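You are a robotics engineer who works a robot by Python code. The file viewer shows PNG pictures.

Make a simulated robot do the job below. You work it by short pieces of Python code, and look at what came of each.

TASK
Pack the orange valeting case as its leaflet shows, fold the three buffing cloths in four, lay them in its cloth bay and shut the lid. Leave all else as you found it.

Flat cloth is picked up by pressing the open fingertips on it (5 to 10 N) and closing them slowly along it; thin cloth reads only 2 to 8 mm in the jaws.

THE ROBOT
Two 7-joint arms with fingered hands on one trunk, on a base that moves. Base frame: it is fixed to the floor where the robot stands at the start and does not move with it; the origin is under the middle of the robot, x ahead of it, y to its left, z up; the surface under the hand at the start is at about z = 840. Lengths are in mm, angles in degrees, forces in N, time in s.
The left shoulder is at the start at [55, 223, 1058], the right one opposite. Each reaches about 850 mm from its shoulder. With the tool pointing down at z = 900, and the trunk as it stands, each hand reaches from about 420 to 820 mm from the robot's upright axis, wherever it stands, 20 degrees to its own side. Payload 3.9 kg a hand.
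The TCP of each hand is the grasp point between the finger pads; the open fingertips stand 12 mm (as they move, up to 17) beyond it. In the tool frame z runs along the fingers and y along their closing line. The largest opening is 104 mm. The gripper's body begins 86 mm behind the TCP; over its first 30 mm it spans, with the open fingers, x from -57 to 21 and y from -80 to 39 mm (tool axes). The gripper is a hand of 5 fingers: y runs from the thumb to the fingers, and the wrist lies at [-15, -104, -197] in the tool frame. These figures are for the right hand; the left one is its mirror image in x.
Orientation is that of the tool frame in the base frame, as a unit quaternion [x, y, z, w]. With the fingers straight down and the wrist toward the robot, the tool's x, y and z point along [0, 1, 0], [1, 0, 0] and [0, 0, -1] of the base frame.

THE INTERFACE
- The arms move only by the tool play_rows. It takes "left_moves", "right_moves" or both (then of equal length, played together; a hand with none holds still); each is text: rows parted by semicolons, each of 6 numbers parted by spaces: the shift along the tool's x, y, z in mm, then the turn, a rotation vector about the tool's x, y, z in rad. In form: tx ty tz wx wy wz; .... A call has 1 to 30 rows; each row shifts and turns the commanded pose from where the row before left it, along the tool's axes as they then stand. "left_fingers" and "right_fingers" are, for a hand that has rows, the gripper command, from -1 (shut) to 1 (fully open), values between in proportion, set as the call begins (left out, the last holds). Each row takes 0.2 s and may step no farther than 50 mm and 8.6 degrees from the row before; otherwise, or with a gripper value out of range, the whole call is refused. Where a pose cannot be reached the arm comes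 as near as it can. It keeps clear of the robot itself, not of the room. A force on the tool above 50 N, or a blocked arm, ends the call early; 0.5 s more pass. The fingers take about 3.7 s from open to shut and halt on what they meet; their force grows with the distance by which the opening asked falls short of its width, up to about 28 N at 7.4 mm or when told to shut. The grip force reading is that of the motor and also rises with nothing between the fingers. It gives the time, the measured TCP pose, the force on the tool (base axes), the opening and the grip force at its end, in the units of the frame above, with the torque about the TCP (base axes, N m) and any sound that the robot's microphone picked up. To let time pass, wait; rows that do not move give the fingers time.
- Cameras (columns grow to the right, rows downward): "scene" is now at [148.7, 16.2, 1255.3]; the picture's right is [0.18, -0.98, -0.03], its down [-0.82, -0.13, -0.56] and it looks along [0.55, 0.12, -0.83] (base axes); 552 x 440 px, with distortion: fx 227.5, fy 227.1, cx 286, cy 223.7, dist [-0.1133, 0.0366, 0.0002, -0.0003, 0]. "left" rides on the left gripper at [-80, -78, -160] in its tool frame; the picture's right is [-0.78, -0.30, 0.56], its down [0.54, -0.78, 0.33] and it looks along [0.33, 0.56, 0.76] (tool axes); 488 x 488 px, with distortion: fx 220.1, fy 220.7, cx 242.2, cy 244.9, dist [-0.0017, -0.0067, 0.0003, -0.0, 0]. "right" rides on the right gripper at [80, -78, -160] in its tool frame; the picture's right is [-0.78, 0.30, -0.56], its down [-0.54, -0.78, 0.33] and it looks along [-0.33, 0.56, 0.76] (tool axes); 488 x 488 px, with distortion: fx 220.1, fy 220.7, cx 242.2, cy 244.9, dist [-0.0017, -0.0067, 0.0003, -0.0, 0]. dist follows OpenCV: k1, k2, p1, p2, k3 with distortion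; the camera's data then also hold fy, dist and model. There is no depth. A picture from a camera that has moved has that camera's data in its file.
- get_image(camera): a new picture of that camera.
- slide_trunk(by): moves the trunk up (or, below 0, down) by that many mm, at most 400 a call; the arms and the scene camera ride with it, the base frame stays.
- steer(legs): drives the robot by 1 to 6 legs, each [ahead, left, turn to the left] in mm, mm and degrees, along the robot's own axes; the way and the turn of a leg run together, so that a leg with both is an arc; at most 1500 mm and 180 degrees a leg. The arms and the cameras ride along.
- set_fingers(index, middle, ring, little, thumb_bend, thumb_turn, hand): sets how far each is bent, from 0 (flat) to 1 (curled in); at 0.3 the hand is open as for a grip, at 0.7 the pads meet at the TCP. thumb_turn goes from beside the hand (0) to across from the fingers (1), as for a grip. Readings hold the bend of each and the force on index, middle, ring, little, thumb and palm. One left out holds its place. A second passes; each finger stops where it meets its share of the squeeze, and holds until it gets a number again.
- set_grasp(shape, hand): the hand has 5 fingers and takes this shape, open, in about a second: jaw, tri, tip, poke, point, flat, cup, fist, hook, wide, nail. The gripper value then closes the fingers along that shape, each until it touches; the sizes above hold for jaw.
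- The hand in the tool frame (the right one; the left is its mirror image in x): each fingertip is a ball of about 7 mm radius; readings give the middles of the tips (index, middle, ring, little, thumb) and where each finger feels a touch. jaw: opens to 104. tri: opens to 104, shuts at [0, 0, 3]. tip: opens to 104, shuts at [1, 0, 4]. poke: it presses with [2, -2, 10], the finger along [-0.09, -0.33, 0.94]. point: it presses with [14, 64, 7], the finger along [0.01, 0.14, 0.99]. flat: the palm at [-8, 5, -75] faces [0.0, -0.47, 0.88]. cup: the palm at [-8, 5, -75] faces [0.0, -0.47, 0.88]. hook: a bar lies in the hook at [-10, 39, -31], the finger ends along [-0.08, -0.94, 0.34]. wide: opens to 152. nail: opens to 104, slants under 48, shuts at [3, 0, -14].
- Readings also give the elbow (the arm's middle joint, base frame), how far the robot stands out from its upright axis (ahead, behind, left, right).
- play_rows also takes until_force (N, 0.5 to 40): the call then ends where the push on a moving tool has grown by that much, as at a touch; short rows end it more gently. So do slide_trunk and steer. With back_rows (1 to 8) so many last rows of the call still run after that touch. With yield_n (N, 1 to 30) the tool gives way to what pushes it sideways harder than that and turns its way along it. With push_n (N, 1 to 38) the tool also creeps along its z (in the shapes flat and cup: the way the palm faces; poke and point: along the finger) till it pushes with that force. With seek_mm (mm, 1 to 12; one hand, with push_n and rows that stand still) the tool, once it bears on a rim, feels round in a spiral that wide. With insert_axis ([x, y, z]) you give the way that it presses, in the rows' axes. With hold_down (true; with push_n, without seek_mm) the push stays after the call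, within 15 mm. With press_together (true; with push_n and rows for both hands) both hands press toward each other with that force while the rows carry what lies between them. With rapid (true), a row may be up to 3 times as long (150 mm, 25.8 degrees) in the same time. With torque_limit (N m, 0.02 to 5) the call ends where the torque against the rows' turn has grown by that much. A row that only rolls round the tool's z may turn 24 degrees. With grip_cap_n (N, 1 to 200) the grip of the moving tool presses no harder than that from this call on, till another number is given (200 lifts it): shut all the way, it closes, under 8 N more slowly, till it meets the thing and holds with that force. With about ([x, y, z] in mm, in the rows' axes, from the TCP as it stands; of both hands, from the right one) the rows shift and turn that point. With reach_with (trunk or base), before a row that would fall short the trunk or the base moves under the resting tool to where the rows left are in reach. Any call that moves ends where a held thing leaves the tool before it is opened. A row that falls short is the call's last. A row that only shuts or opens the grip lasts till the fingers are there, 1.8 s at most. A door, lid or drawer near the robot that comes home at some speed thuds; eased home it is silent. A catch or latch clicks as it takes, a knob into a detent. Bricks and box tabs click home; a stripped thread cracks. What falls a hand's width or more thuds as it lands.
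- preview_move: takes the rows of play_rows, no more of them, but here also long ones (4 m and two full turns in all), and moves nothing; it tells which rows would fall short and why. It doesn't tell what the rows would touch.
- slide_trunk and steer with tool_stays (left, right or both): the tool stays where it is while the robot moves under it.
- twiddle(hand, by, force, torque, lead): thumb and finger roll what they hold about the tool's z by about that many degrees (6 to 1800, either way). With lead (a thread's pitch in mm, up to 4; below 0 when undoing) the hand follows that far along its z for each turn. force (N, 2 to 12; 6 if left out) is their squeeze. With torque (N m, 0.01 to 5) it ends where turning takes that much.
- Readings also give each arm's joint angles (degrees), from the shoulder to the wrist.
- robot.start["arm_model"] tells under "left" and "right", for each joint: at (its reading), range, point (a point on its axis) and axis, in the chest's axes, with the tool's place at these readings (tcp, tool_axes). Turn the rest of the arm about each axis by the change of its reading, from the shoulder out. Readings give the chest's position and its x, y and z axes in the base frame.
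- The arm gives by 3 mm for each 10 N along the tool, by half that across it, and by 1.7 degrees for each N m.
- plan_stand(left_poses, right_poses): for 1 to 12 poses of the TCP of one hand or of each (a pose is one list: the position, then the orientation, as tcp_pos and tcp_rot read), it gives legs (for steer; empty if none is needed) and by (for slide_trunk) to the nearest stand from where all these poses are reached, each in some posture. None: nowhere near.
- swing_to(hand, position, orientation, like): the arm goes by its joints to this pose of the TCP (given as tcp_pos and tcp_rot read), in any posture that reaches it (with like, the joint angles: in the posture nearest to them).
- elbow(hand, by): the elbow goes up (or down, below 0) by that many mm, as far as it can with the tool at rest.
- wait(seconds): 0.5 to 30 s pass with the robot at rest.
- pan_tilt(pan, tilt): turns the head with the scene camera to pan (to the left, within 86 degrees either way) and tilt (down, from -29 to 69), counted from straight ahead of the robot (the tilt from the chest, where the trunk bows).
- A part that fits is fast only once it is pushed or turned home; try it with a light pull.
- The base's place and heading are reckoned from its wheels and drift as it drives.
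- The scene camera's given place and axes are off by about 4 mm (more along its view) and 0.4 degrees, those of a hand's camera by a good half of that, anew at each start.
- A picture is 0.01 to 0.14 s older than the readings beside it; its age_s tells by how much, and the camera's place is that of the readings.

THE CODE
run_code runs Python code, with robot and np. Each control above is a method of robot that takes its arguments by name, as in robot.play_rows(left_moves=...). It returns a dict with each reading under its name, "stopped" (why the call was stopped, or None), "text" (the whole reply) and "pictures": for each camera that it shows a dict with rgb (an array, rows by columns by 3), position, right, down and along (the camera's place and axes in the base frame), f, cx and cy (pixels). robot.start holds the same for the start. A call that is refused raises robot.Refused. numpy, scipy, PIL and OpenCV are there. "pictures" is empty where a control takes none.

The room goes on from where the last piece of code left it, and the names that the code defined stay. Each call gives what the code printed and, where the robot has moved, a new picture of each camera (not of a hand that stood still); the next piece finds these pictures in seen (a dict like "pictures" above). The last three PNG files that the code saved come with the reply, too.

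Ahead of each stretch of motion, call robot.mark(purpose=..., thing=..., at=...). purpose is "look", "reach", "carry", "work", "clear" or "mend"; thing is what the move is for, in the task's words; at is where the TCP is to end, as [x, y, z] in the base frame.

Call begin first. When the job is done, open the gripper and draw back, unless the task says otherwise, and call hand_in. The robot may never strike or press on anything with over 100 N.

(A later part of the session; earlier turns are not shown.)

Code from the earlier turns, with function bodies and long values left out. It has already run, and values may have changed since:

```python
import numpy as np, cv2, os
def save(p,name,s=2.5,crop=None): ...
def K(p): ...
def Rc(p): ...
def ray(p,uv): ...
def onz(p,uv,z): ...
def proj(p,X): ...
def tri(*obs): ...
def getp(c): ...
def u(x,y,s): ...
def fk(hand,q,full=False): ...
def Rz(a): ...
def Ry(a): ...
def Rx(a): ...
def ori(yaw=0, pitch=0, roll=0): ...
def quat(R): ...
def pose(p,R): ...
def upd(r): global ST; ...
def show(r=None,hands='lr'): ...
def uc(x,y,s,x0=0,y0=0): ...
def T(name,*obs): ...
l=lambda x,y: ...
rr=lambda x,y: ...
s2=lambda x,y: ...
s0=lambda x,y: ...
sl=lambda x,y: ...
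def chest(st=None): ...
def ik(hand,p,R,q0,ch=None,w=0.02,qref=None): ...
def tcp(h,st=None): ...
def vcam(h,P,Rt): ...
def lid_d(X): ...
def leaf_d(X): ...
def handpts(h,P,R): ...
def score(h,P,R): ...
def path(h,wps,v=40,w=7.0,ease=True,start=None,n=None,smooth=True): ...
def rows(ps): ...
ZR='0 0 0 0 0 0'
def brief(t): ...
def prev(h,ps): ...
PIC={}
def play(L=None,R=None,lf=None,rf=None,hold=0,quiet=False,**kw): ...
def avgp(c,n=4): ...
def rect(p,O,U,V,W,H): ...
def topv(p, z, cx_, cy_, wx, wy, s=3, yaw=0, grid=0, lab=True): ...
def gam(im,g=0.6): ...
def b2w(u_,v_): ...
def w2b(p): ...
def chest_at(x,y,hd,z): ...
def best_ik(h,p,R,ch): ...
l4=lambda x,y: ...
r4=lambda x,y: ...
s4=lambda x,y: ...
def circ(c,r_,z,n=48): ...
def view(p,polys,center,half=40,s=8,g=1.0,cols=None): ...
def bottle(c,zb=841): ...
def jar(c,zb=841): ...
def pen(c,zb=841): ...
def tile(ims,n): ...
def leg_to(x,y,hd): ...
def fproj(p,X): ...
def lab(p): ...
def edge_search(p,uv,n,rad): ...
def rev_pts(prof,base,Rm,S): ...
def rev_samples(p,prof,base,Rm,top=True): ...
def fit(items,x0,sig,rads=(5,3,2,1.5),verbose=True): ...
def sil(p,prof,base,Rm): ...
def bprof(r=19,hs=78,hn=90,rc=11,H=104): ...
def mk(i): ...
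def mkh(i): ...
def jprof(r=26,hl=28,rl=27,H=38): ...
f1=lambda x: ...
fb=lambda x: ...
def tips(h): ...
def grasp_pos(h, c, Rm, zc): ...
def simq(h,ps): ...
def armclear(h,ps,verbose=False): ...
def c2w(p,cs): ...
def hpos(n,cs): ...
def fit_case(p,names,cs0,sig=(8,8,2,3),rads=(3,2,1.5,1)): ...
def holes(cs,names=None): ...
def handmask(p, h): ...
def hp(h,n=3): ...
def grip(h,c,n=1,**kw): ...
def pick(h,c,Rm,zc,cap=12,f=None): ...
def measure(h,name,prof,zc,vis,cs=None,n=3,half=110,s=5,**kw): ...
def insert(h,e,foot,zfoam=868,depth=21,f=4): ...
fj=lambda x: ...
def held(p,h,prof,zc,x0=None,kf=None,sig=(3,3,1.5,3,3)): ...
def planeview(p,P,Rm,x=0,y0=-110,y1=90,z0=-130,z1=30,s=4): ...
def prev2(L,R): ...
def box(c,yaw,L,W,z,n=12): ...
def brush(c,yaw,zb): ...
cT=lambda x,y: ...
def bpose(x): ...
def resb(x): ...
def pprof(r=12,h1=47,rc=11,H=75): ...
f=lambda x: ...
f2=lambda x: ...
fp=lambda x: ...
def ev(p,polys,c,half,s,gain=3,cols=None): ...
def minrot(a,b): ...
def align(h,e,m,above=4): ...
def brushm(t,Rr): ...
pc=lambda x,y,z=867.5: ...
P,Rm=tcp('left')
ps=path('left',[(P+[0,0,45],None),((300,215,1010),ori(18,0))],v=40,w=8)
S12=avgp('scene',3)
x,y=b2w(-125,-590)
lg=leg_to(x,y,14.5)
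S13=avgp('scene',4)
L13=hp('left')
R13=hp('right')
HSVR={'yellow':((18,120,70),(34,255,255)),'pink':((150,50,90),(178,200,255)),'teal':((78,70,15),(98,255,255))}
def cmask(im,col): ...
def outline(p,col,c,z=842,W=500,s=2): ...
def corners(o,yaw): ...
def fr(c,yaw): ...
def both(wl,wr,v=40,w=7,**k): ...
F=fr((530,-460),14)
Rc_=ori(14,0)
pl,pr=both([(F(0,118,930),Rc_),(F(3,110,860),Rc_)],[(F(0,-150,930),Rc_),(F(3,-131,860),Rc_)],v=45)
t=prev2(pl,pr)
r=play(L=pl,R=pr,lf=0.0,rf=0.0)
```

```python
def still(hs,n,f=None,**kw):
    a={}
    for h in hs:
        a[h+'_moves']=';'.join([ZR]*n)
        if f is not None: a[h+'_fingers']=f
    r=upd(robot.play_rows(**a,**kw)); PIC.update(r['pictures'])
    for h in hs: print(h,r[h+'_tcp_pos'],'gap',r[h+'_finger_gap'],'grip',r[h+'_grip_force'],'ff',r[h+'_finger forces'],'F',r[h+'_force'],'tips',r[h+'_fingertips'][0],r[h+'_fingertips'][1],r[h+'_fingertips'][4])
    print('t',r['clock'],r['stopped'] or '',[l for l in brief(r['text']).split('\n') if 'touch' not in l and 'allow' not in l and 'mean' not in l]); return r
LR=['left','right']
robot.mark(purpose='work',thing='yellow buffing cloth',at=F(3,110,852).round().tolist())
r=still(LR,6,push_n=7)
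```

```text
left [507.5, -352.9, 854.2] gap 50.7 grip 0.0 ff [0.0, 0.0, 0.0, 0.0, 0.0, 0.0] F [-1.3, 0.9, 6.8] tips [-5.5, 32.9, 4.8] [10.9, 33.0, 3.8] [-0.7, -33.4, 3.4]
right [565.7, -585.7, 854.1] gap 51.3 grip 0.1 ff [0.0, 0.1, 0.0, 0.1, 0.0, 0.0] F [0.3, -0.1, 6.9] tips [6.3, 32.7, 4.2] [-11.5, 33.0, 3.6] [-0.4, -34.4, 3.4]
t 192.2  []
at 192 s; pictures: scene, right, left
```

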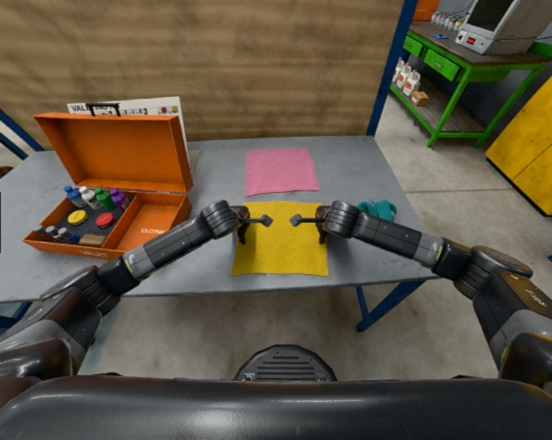

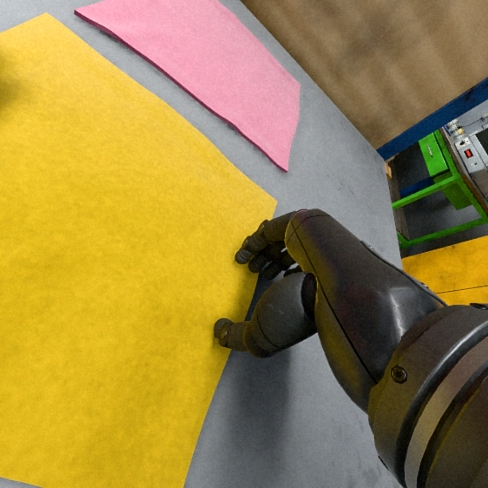

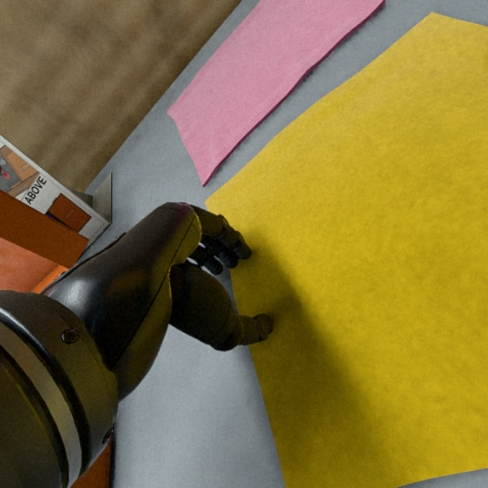

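```python
r=still(LR,12,f=-1,push_n=7,grip_cap_n=20)
L14=hp('left');R14=hp('right');S14=avgp('scene',3)
save(np.hstack([topv(p,842,530,-460,360,360,1.6,yaw=14,grid=20) for p in (S14,L14,R14)]),'a.png',1)
save(np.hstack([view(L14,[],tcp('left')[0],70,5),view(R14,[],tcp('right')[0],70,5)]),'b.png',1)
```

```text
left [507.1, -353.7, 854.7] gap 0.0 grip 20.2 ff [0.0, 0.1, 0.0, 0.0, 0.1, 0.0] F [-0.5, -0.6, 6.1] tips [-8.4, 3.8, 4.6] [10.5, 3.9, 4.6] [0.3, -12.1, 2.9]
right [564.9, -585.6, 855.5] gap 0.0 grip 19.9 ff [0.0, 0.0, 0.0, 0.1, 0.0, 0.1] F [-1.3, 0.4, 6.9] tips [5.0, 3.3, 3.9] [-10.1, 5.2, 4.7] [-1.0, -13.3, 2.7]
t 197.2  []
at 197 s; pictures: scene, right, left, a.png, b.png
```

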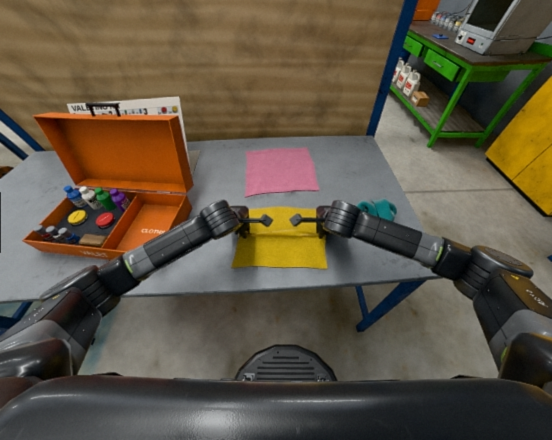

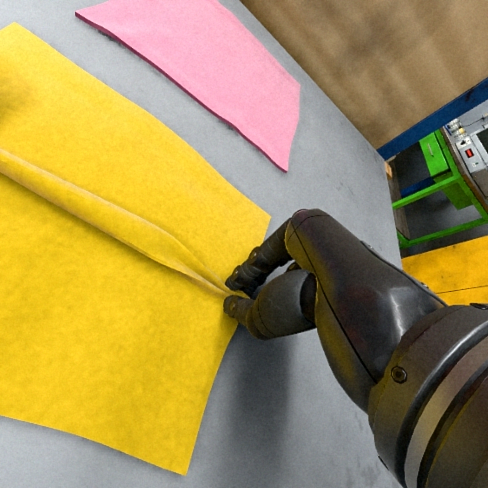

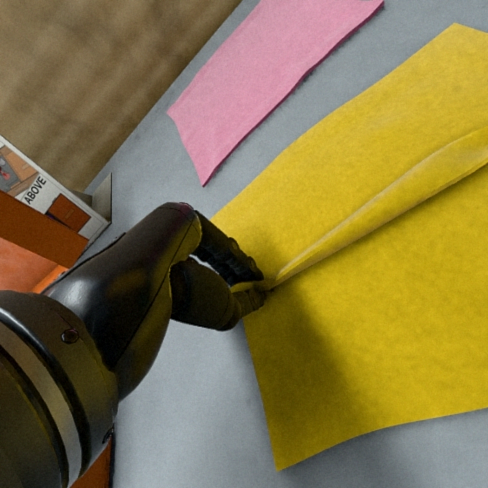

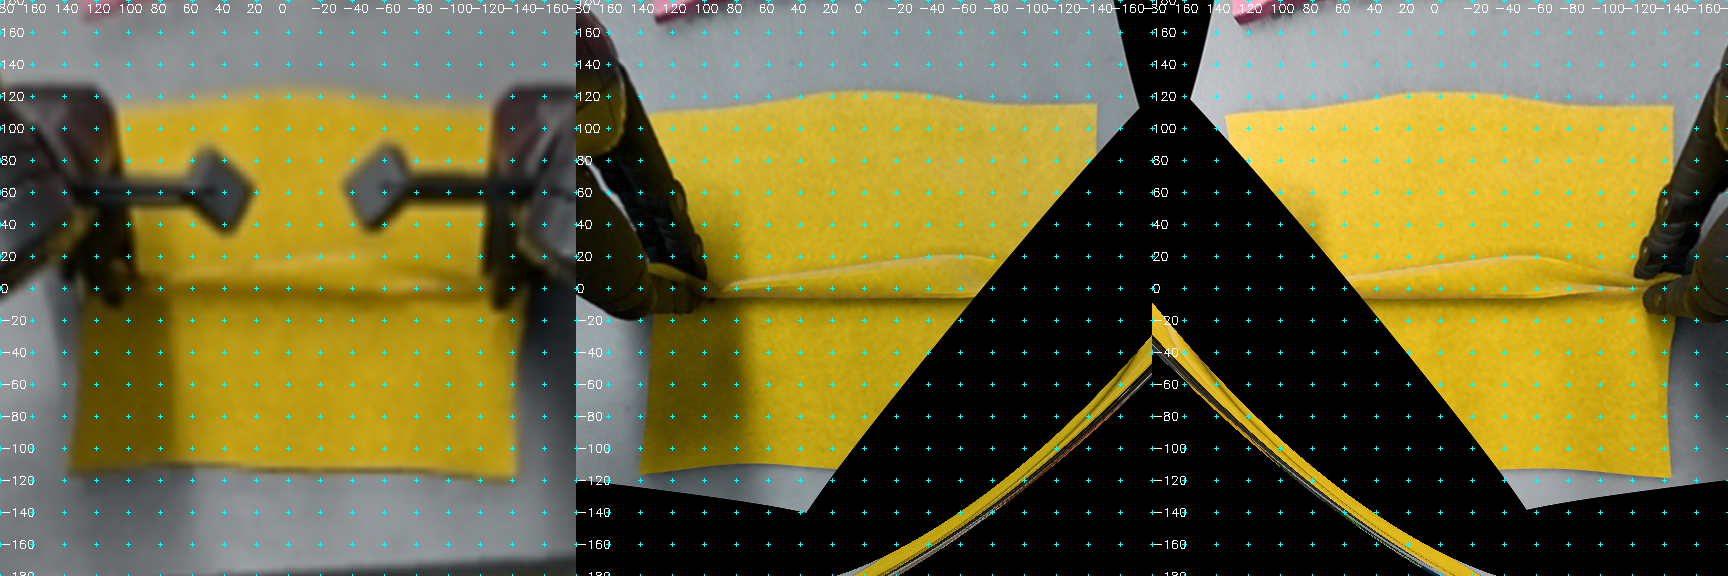

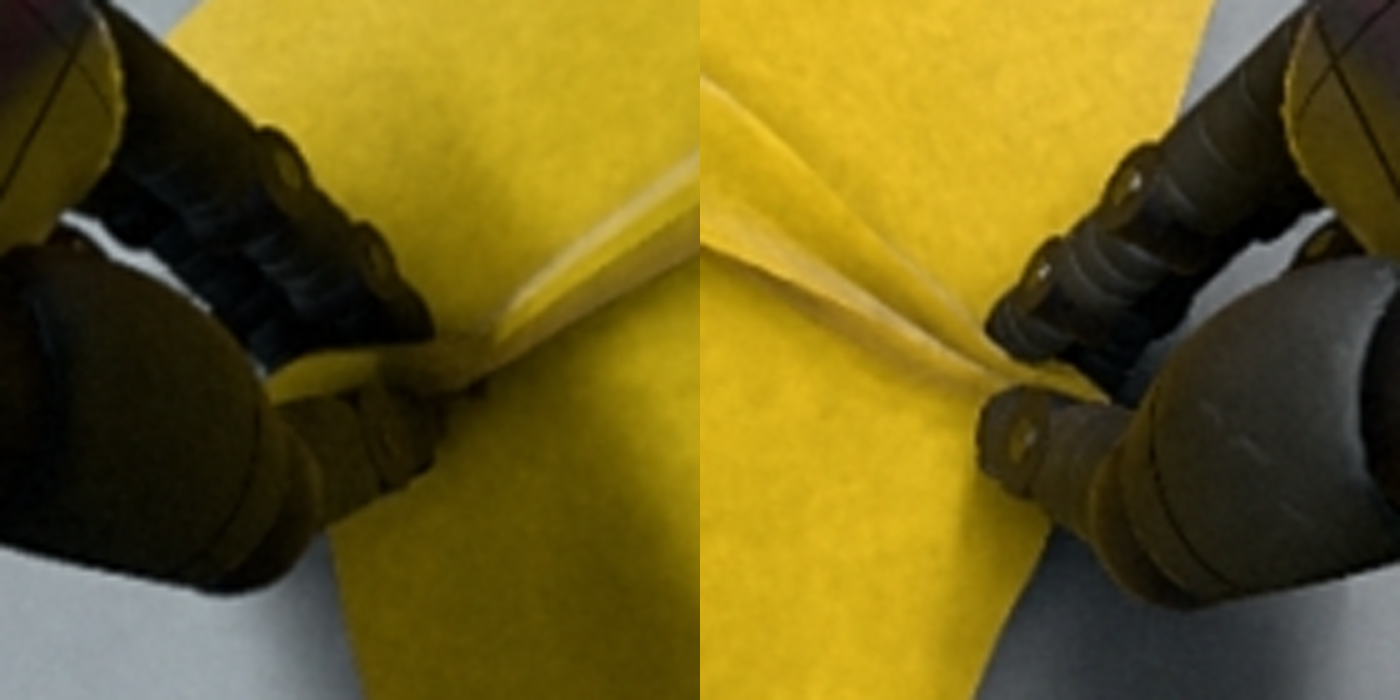

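```python
def W(h): return tcp(h)[0]
bL=Rz(14)@[0,1,0.]
pl,pr=both([(W('left')+[0,0,25],None),(W('left')+[0,0,140]+bL*1.5,None)],[(W('right')+[0,0,25],None),(W('right')+[0,0,140]-bL*1.5,None)],v=20)
r=play(L=pl,R=pr,hold=2)
L15=hp('left');R15=hp('right');S15=avgp('scene',3)
save(view(S15,[],F(0,-10,920),70,8),'a.png',1)
```

```text
stopped None clock 199.7 base [62.2, -598.7, 13.7] chest [41.0, -605.4, 1236.5] trunk [-350.0, 41.0]
left [507.5, -352.6, 990.5] [0.616, 0.788, -0.002, 0.002] F [-0.2, -2.2, -0.4] gap 0.0 grip 19.6 ff [0.0, 0.0, 0.0, 0.0, 0.1, 0.0] q [53.7, 34.7, -53.4, 113.6, 33.5, -93.6, 56.8] el [207.0, -156.0, 1080.0]
right [565.3, -587.3, 991.8] [0.614, 0.789, 0.0, -0.001] F [-0.6, 2.8, 0.0] gap 0.0 grip 20.0 ff [0.0, 0.0, 0.0, 0.0, 0.1, 0.0] q [63.8, 34.7, -66.2, 112.1, 37.9, -90.4, 65.5] el [419.0, -919.0, 1119.0]
  > left_mean force: [-0.19, -2.06, -0.34]
  > right_mean force: [-0.89, 2.72, -0.02]
  > left joints allow a turn about the tool's z of: [220.0, -110.0]
  > right joints allow a turn about the tool's z of: [110.0, -220.0]
at 202 s; pictures: scene, right, left, a.png
```

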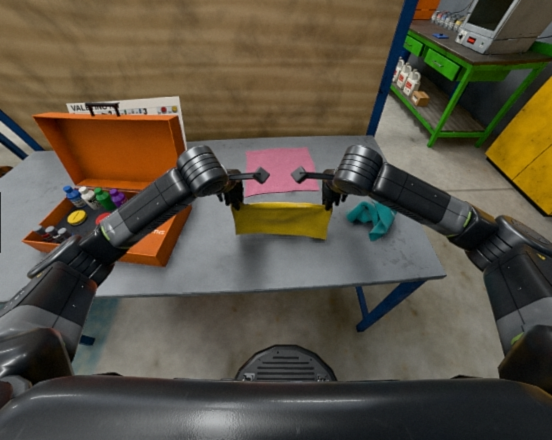

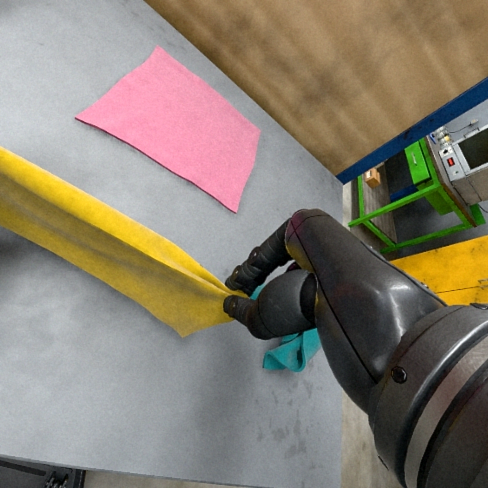

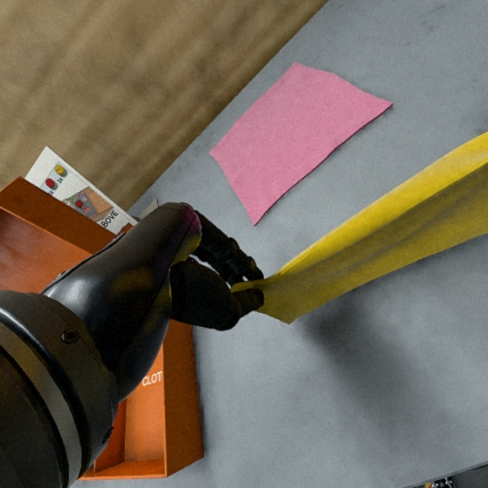

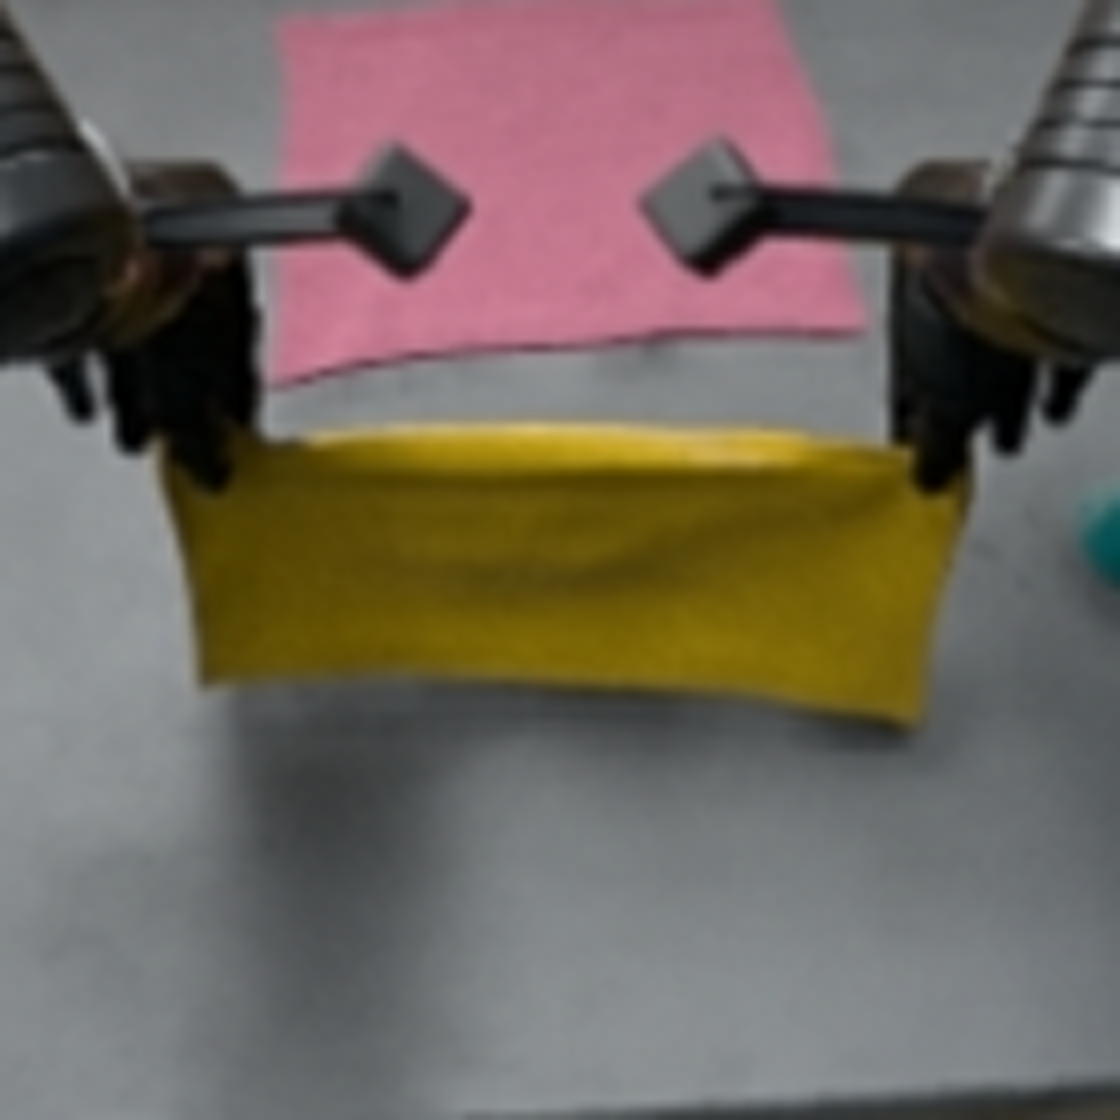

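```python
def laypath(F,yaw,b,steps): return [(F(a,b,z),ori(yaw,p)) for a,z,p in steps]
def loc(F,yaw,X): return (Rz(-yaw)@(np.array(X)-F(0,0,0)))
bl,br=loc(F,14,W('left'))[1]-1,loc(F,14,W('right'))[1]+1; print(bl,br)
steps=[(72,988,10),(40,960,18),(-10,915,25),(-52,879,28),(-76,866,28)]
pl,pr=both(laypath(F,14,bl,steps),laypath(F,14,br,steps),v=17)
t=prev2(pl,pr); print(t,len(pl)); assert t.startswith('every')
robot.mark(purpose='work',thing='yellow buffing cloth',at=F(-76,bl,866).round().tolist())
r=play(L=pl,R=pr)
def look(c,yaw,w=360,z=844,s=1.6,g=1.0):
    global Lc,Rcam,Sc
    Lc=hp('left');Rcam=hp('right');Sc=avgp('scene',3)
    save(gam(np.hstack([topv(p,z,c[0],c[1],w,w,s,yaw=yaw,grid=20) for p in (Sc,Lc,Rcam)]),g),'a.png',1)
look((530,-460),14)
```

```text
108.65300365303452 -131.05848886960257
every row is in reach 19
stopped None clock 207.8 base [62.2, -598.7, 13.7] chest [39.2, -605.7, 1236.1] trunk [-350.0, 41.0]
left [430.6, -372.2, 865.7] [0.597, 0.764, 0.192, 0.15] F [-0.5, -0.9, -0.3] gap 0.0 grip 20.0 ff [0.1, 0.1, 0.0, 0.0, 0.0, 0.0] q [22.2, 42.4, -68.3, 123.9, -28.6, -73.4, 81.1] el [74.0, -154.0, 1003.0]
right [488.2, -605.2, 865.7] [0.599, 0.763, 0.19, 0.149] F [-0.4, 1.1, 0.4] gap 0.0 grip 20.1 ff [0.1, 0.1, 0.0, 0.0, 0.0, 0.0] q [36.1, 39.8, -84.1, 122.5, -25.6, -81.3, 89.2] el [329.0, -965.0, 1023.0]
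  > left joints allow a turn about the tool's z of: [100.0, -100.0]
  > right joints allow a turn about the tool's z of: [90.0, -110.0]
at 208 s; pictures: scene, right, left, a.png
```

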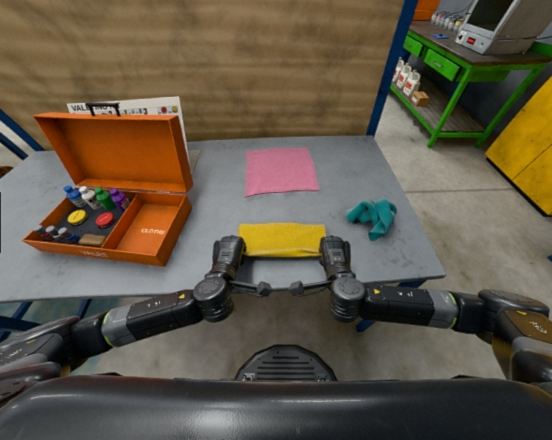

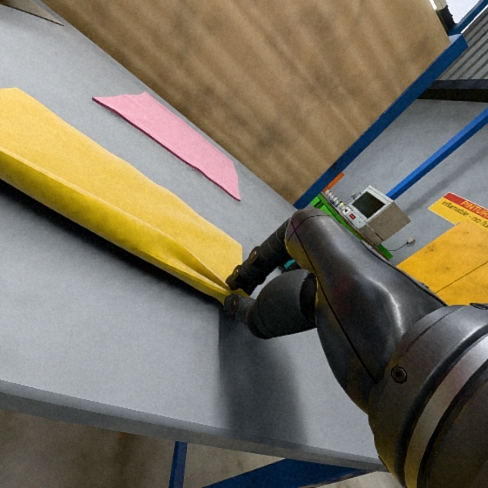

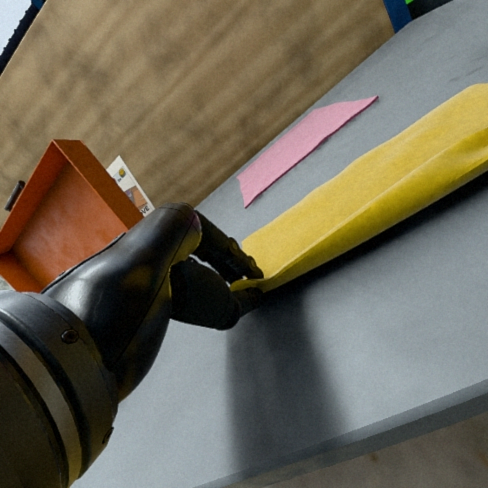

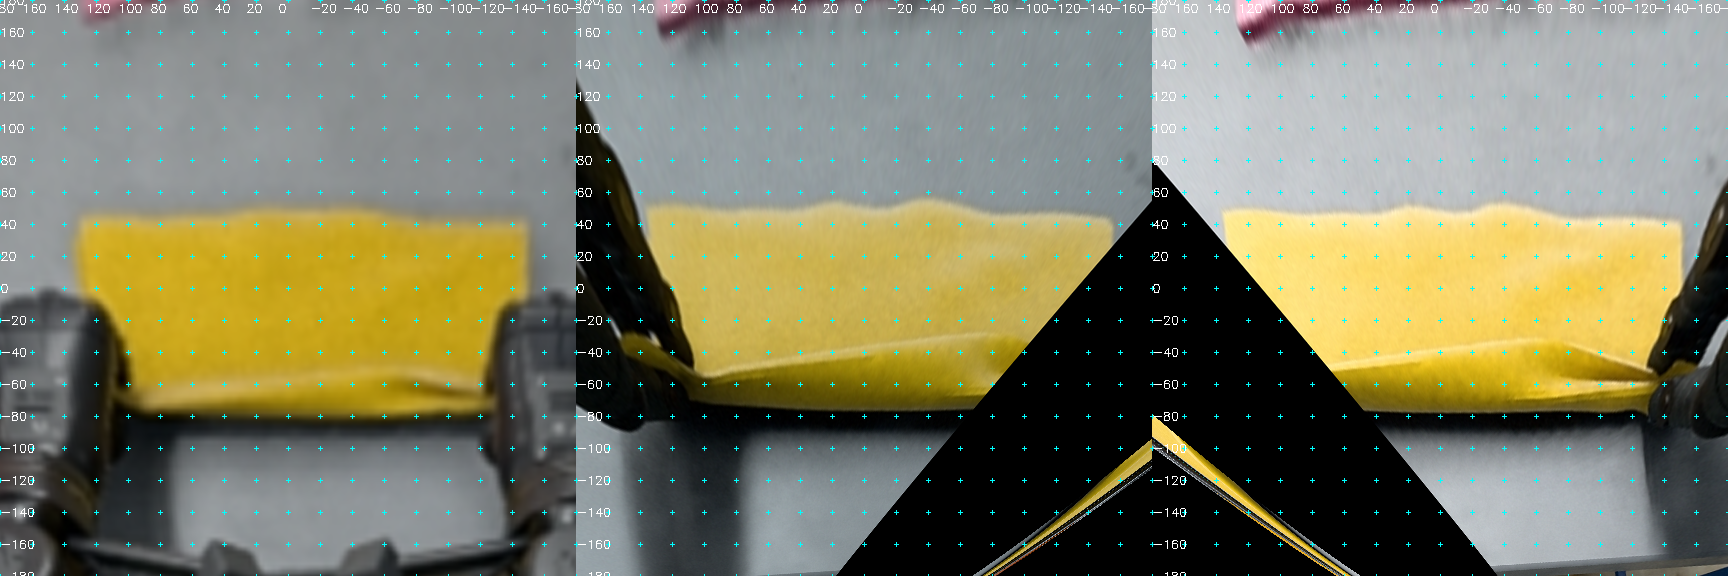

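```python
robot.mark(purpose='clear',thing='yellow buffing cloth',at=F(-95,150,930).round().tolist())
r=still(LR,1,f=-0.4)
# left goes on toward the second pinch; right draws aside
pl=path('left',[(F(-90,bl+10,882),ori(14,28)),(F(-80,bl+40,940),ori(-5,15)),(F(-30,90,985),ori(-50,0))],v=35,w=8)
pr=path('right',[(F(-90,br-10,882),ori(14,28)),(F(-85,br-55,945),ori(20,15)),(F(-50,-250,1010),ori(45,0))],v=35,w=8)
t=prev2(pl,pr); print(t,len(pl),len(pr)); assert t.startswith('every')
r=play(L=pl,R=pr,lf=0.0)
look((530,-460),14)
```

```text
left [430.4, -372.1, 865.2] gap 31.6 grip 0.1 ff [0.0, 0.0, 0.0, 0.1, 0.0, 0.0] F [-0.9, 0.1, -0.2] tips [-6.2, 23.5, 4.2] [11.2, 23.5, 3.9] [0.9, -24.0, 2.7]
right [488.3, -605.4, 865.7] gap 31.6 grip 0.0 ff [0.1, 0.0, 0.1, 0.0, 0.0, 0.1] F [-0.2, 0.0, 0.4] tips [6.7, 23.1, 3.6] [-11.4, 22.9, 4.0] [-0.1, -23.7, 2.4]
t 209.1  []
every row is in reach 13 10
stopped None clock 212.7 base [62.2, -598.7, 13.7] chest [40.5, -606.1, 1236.1] trunk [-350.0, 41.0]
left [479.4, -380.2, 984.9] [0.939, 0.343, 0.0, -0.002] F [-0.9, 0.8, -0.3] gap 50.7 grip 0.0 ff [0.0, 0.0, 0.1, 0.0, 0.1, 0.1] q [67.3, 47.1, -69.4, 106.2, 81.6, -60.8, -9.6] el [185.0, -106.0, 1150.0]
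right [541.5, -715.1, 1009.7] [0.382, 0.924, 0.002, 0.003] F [-0.3, 0.0, -0.1] gap 31.8 grip 0.1 ff [0.0, 0.0, 0.0, 0.0, 0.2, 0.1] q [68.3, 67.2, -69.7, 120.9, 68.0, -59.5, 24.1] el [334.0, -1067.0, 1189.0]
  > left joints allow a turn about the tool's z of: [160.0, -160.0]
  > right joints allow a turn about the tool's z of: [140.0, -190.0]
at 213 s; pictures: scene, right, left, a.png
```

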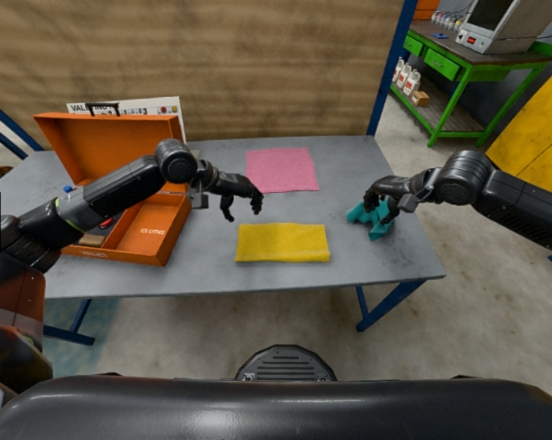

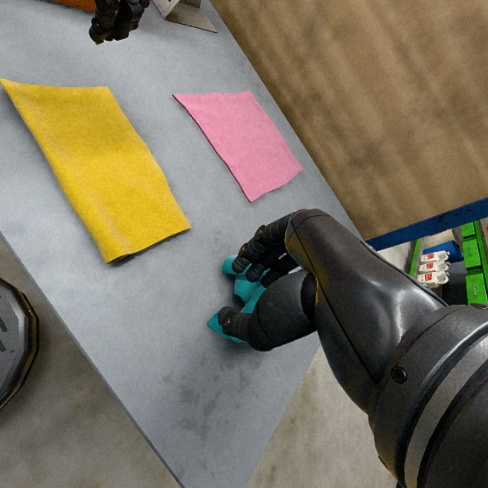

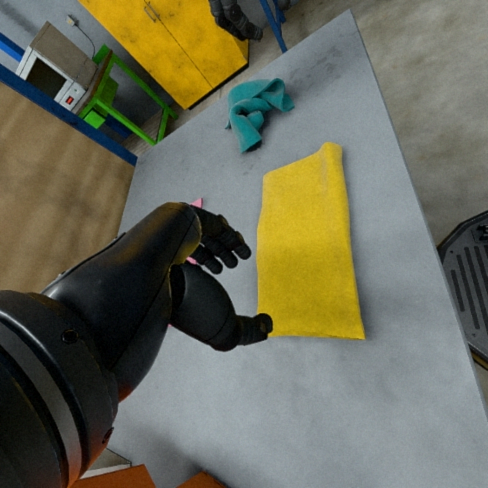

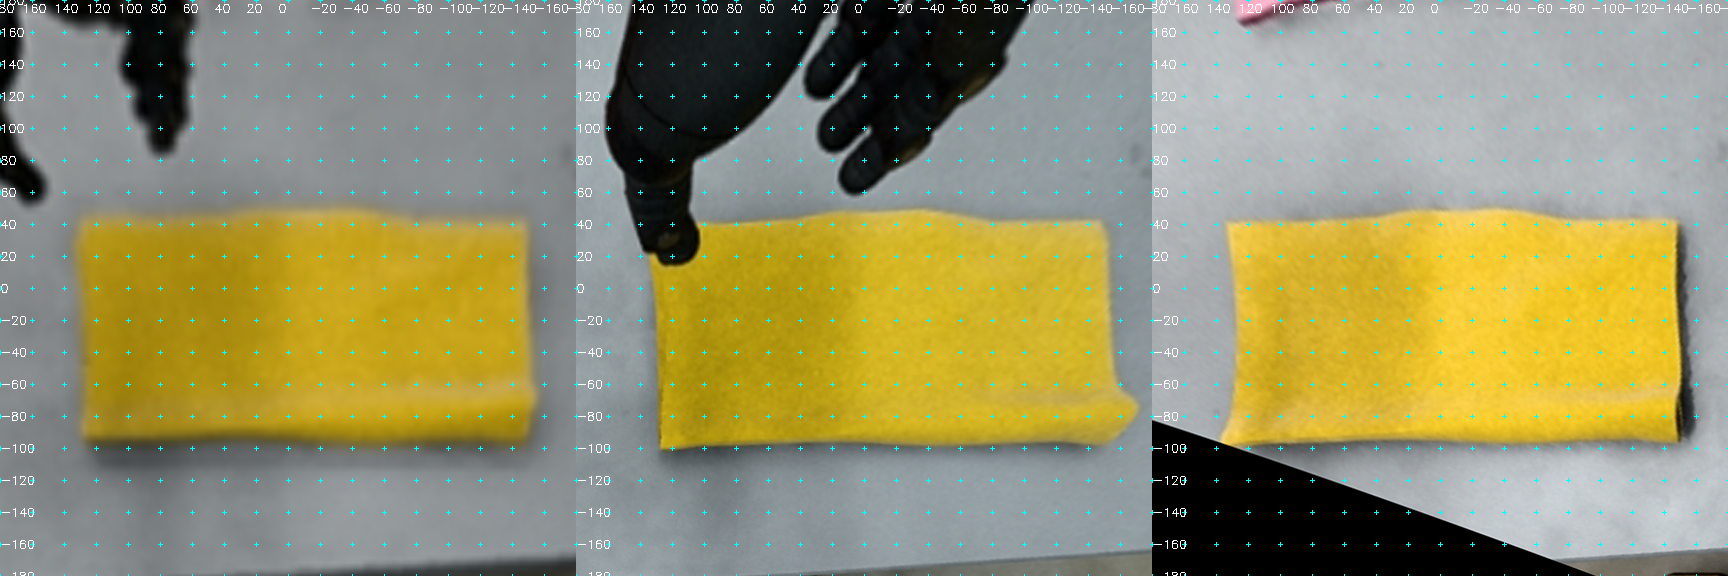

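```python
R2f=ori(-76,0)
pl=path('left',[(F(-30,5,915),R2f),(F(-30,-9.5,863),R2f)],v=35,w=8)
t=prev('left',pl).split('\n')[0]; assert t.startswith('every')
robot.mark(purpose='reach',thing='yellow buffing cloth',at=F(-30,-9,857).round().tolist())
r=play(L=pl,lf=0.05,quiet=True); print(loc(F,14,W('left')))
robot.mark(purpose='work',thing='yellow buffing cloth',at=F(-30,-9,856).round().tolist())
r=still(['left'],6,push_n=7)
r=still(['left'],12,f=-1,push_n=7,grip_cap_n=20)
look((530,-460),14)
save(np.hstack([view(Lc,[],tcp('left')[0],80,4),view(Rcam,[],tcp('left')[0],80,4)]),'b.png',1)
```

```text
[-30.35956284  -9.33257435 862.        ]
left [503.4, -477.1, 856.8] gap 54.1 grip 0.1 ff [0.1, 0.0, 0.0, 0.0, 0.0, 0.0] F [-1.0, 1.1, 6.8] tips [-5.6, 33.0, 4.3] [10.8, 33.1, 4.1] [1.0, -36.1, 3.3]
t 216.3  []
left [502.6, -478.0, 858.1] gap 0.0 grip 20.1 ff [0.0, 0.0, 0.0, 0.0, 0.0, 0.0] F [-1.6, 0.7, 7.7] tips [-3.8, 4.5, 5.2] [12.4, 3.6, 5.0] [2.4, -15.7, 2.8]
t 221.5  []
at 222 s; pictures: scene, left, a.png, b.png
```

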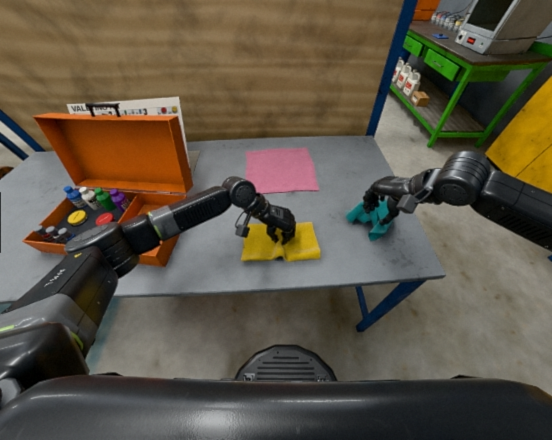

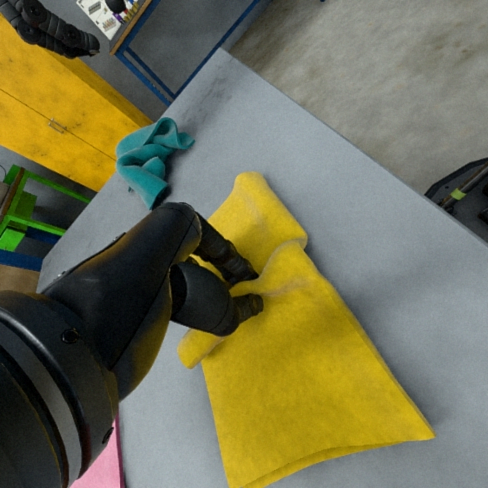

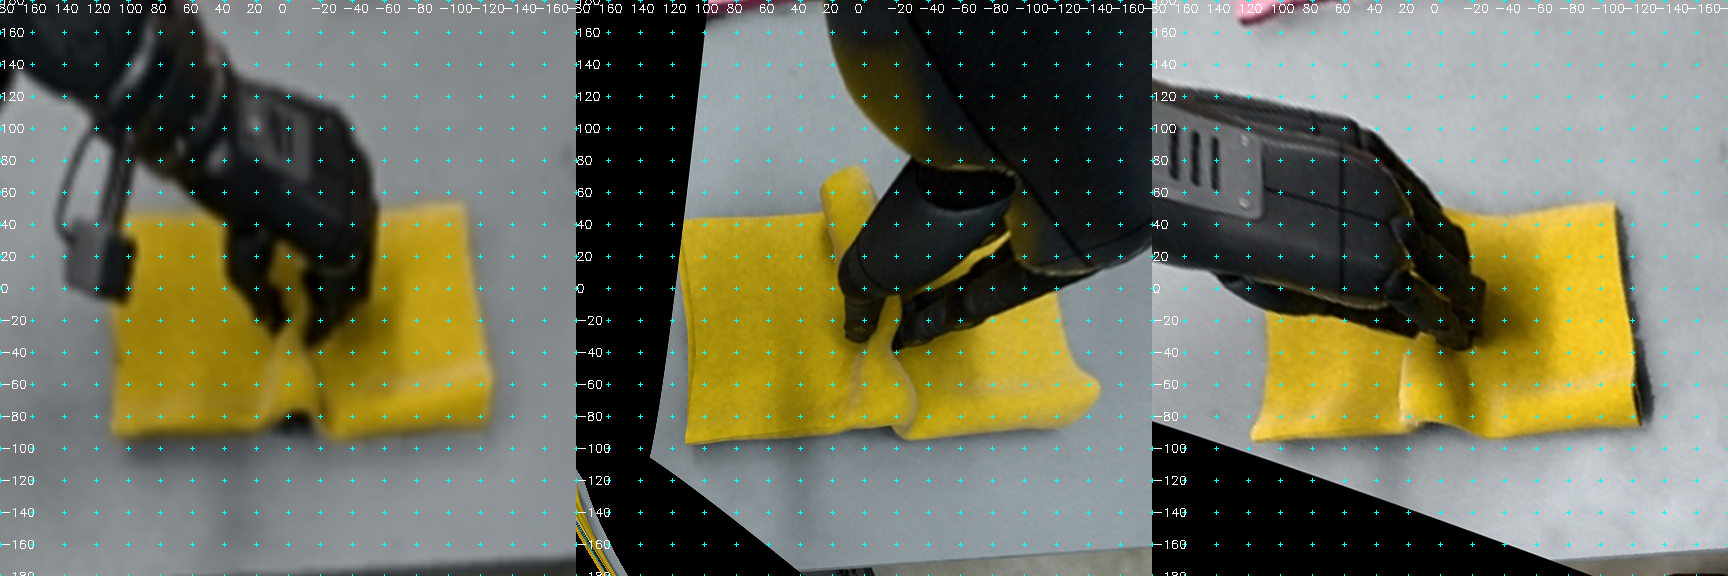

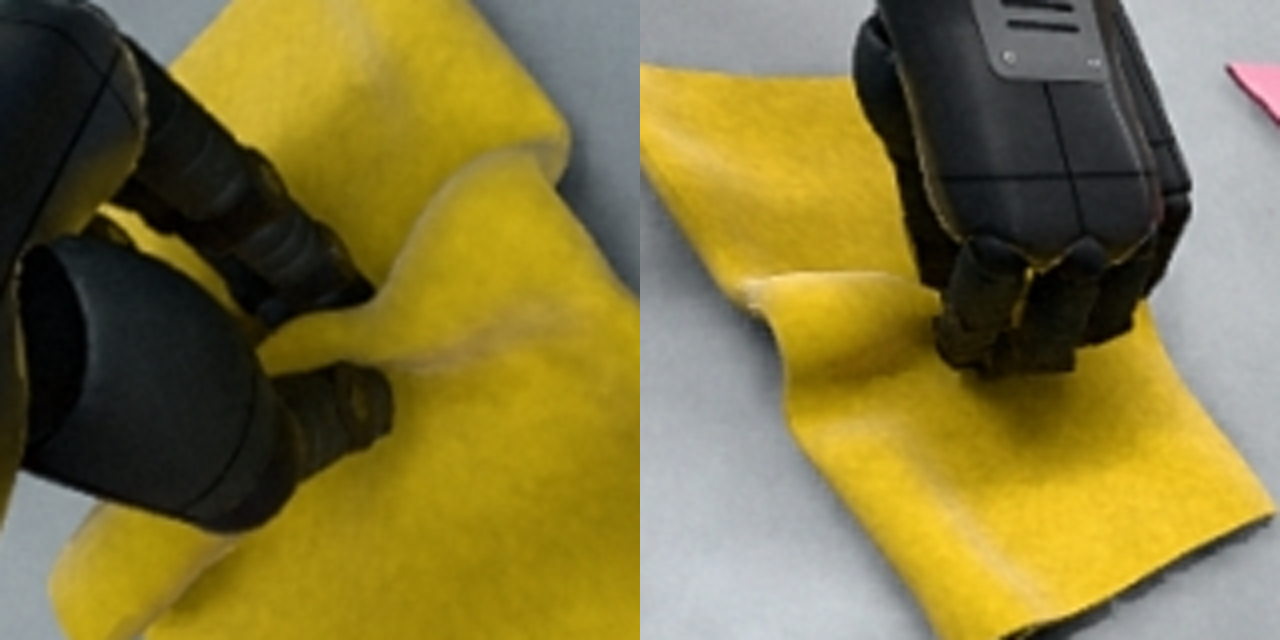

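```python
P=W('left')
robot.mark(purpose='carry',thing='yellow buffing cloth',at=[400,-50,870])
r=play(L=path('left',[(P+[0,0,30],None),(P+[0,0,150],None)],v=20),hold=1)
Sc=avgp('scene',3); Lc=hp('left'); Rcam=hp('right')
save(np.hstack([view(Sc,[],P+[0,0,80],50,6),view(Rcam,[],P+[0,0,80],100,3),view(Lc,[],P+[0,0,100],100,3)]),'b.png',1)
save(np.vstack([np.hstack([topv(p,z,440,-50,340,300,2,yaw=8.5,grid=20) for p in (S13,L13)]) for z in (847,909)]),'a.png',1)
```

```text
stopped None clock 224.2 base [62.2, -598.7, 13.7] chest [41.1, -606.7, 1237.0] trunk [-351.0, 40.0]
left [503.3, -477.1, 1005.0] [0.993, 0.119, 0.001, 0.0] F [-1.1, 0.5, -0.6] gap 0.0 grip 20.3 ff [0.0, 0.0, 0.0, 0.0, 0.0, 0.1] q [71.9, 28.7, -69.7, 91.8, 93.4, -69.5, -33.2] el [266.0, -175.0, 1150.0]
  > left joints allow a turn about the tool's z of: [140.0, -190.0]
at 226 s; pictures: scene, left, b.png, a.png
```

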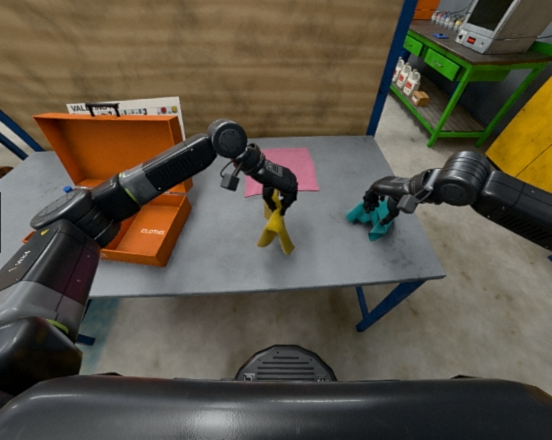

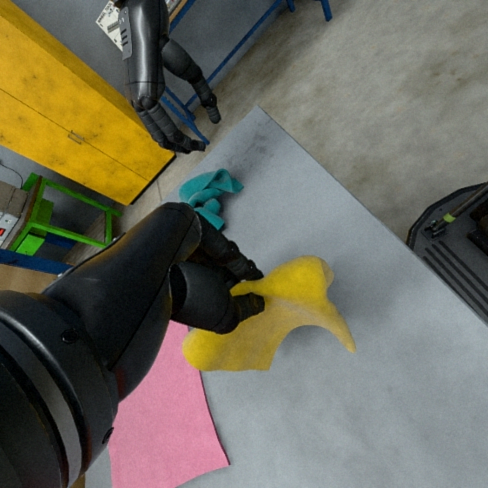

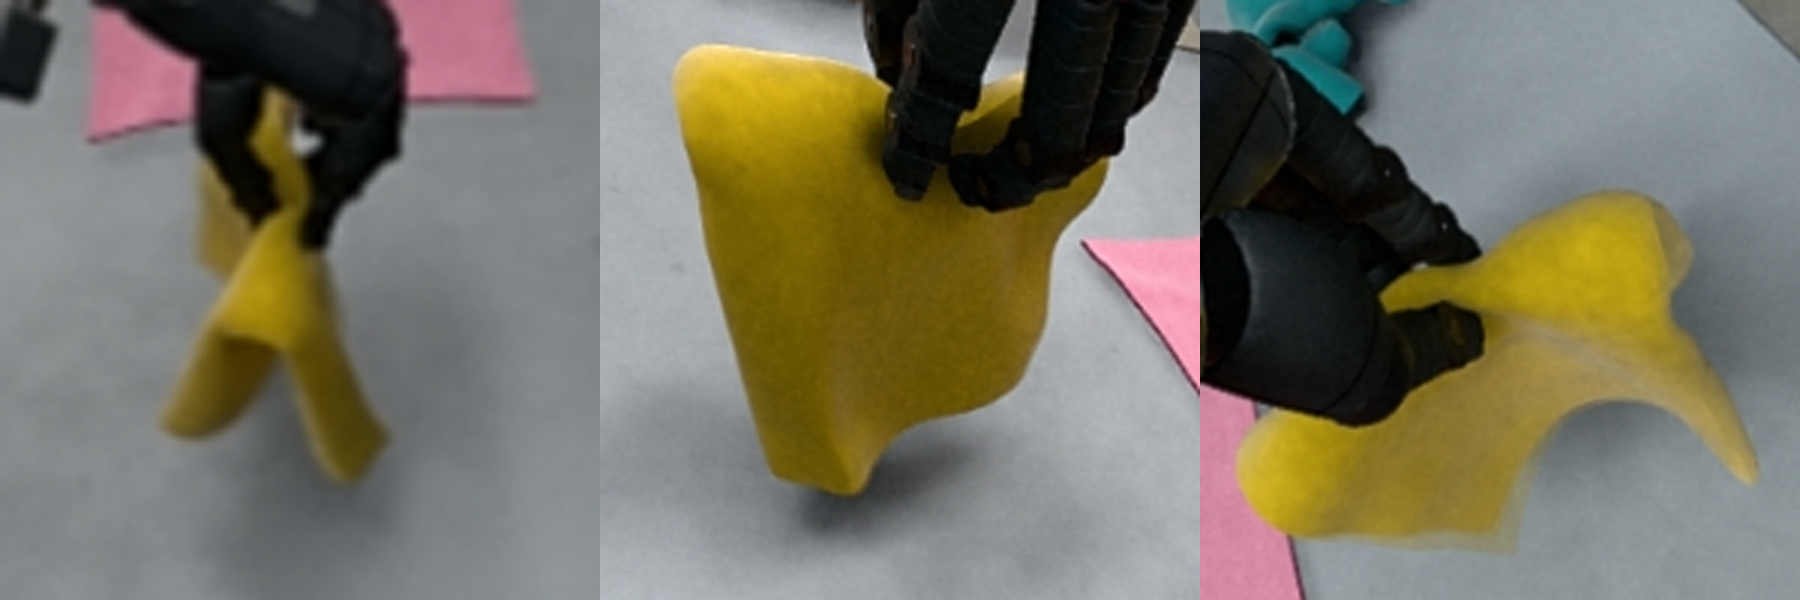

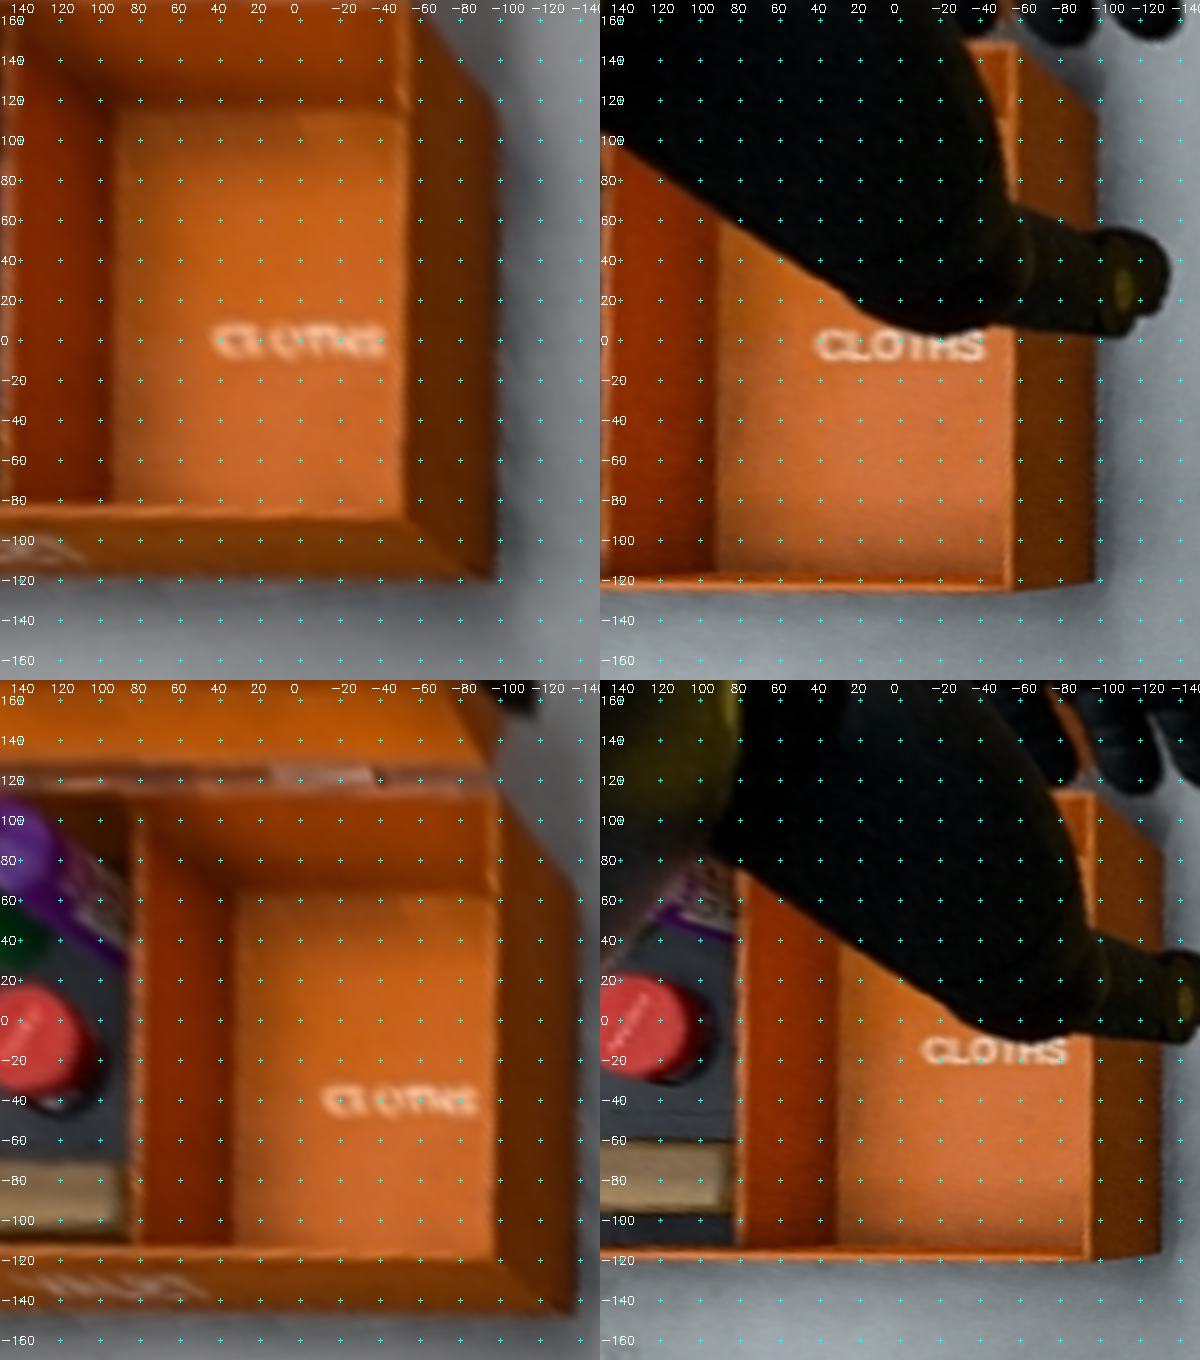

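```python
G=fr((440,-50),8.5); BYAW=8.5
P=W('left')
pl=path('left',[((370,-350,1012),ori(-42,0)),(G(-210,-110,1010),ori(-5,0)),(G(-190,-3,998),ori(BYAW,-5))],v=35,w=7)
t=prev('left',pl).split('\n')[0]; print(t,len(pl),armclear('left',pl)[::3]); assert t.startswith('every')
pl2=path('left',[(G(-120,-3,965),ori(BYAW,-12)),(G(-50,-3,935),ori(BYAW,-15)),(G(5,-3,898),ori(BYAW,-12)),(G(42,-3,875),ori(BYAW,-6))],v=17,start=pl[-1]); print(len(pl2),armclear('left',pl2)[::3])
r=play(L=pl)
Sc=avgp('scene',3); Lc=hp('left')
save(np.hstack([topv(Lc,z,440,-50,340,300,2,yaw=8.5,grid=20) for z in (847,909)]),'a.png',1)
```

```text
left hand would fall short: row 11 (row 11: joint 4 at its end (1 is at the shoulder); short by 11.0 mm and 2.0 degrees; another posture of the arm reaches the last pose; with reach_with the robot looks for a place from which the rows are in reach) 18 [(309, 1150, 0), (334, 1154, 0), (363, 1178, 0), (415, 1234, 0), (460, 1289, 3), (443, 1294, 0)]
Traceback (most recent call last):
  File "code82", line 5, in <module>
    t=prev('left',pl).split('\n')[0]; print(t,len(pl),armclear('left',pl)[::3]); assert t.startswith('every')
                                                                                        ~~~~~~~~~~~~^^^^^^^^^
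AssertionError
at 227 s; pictures: scene
```

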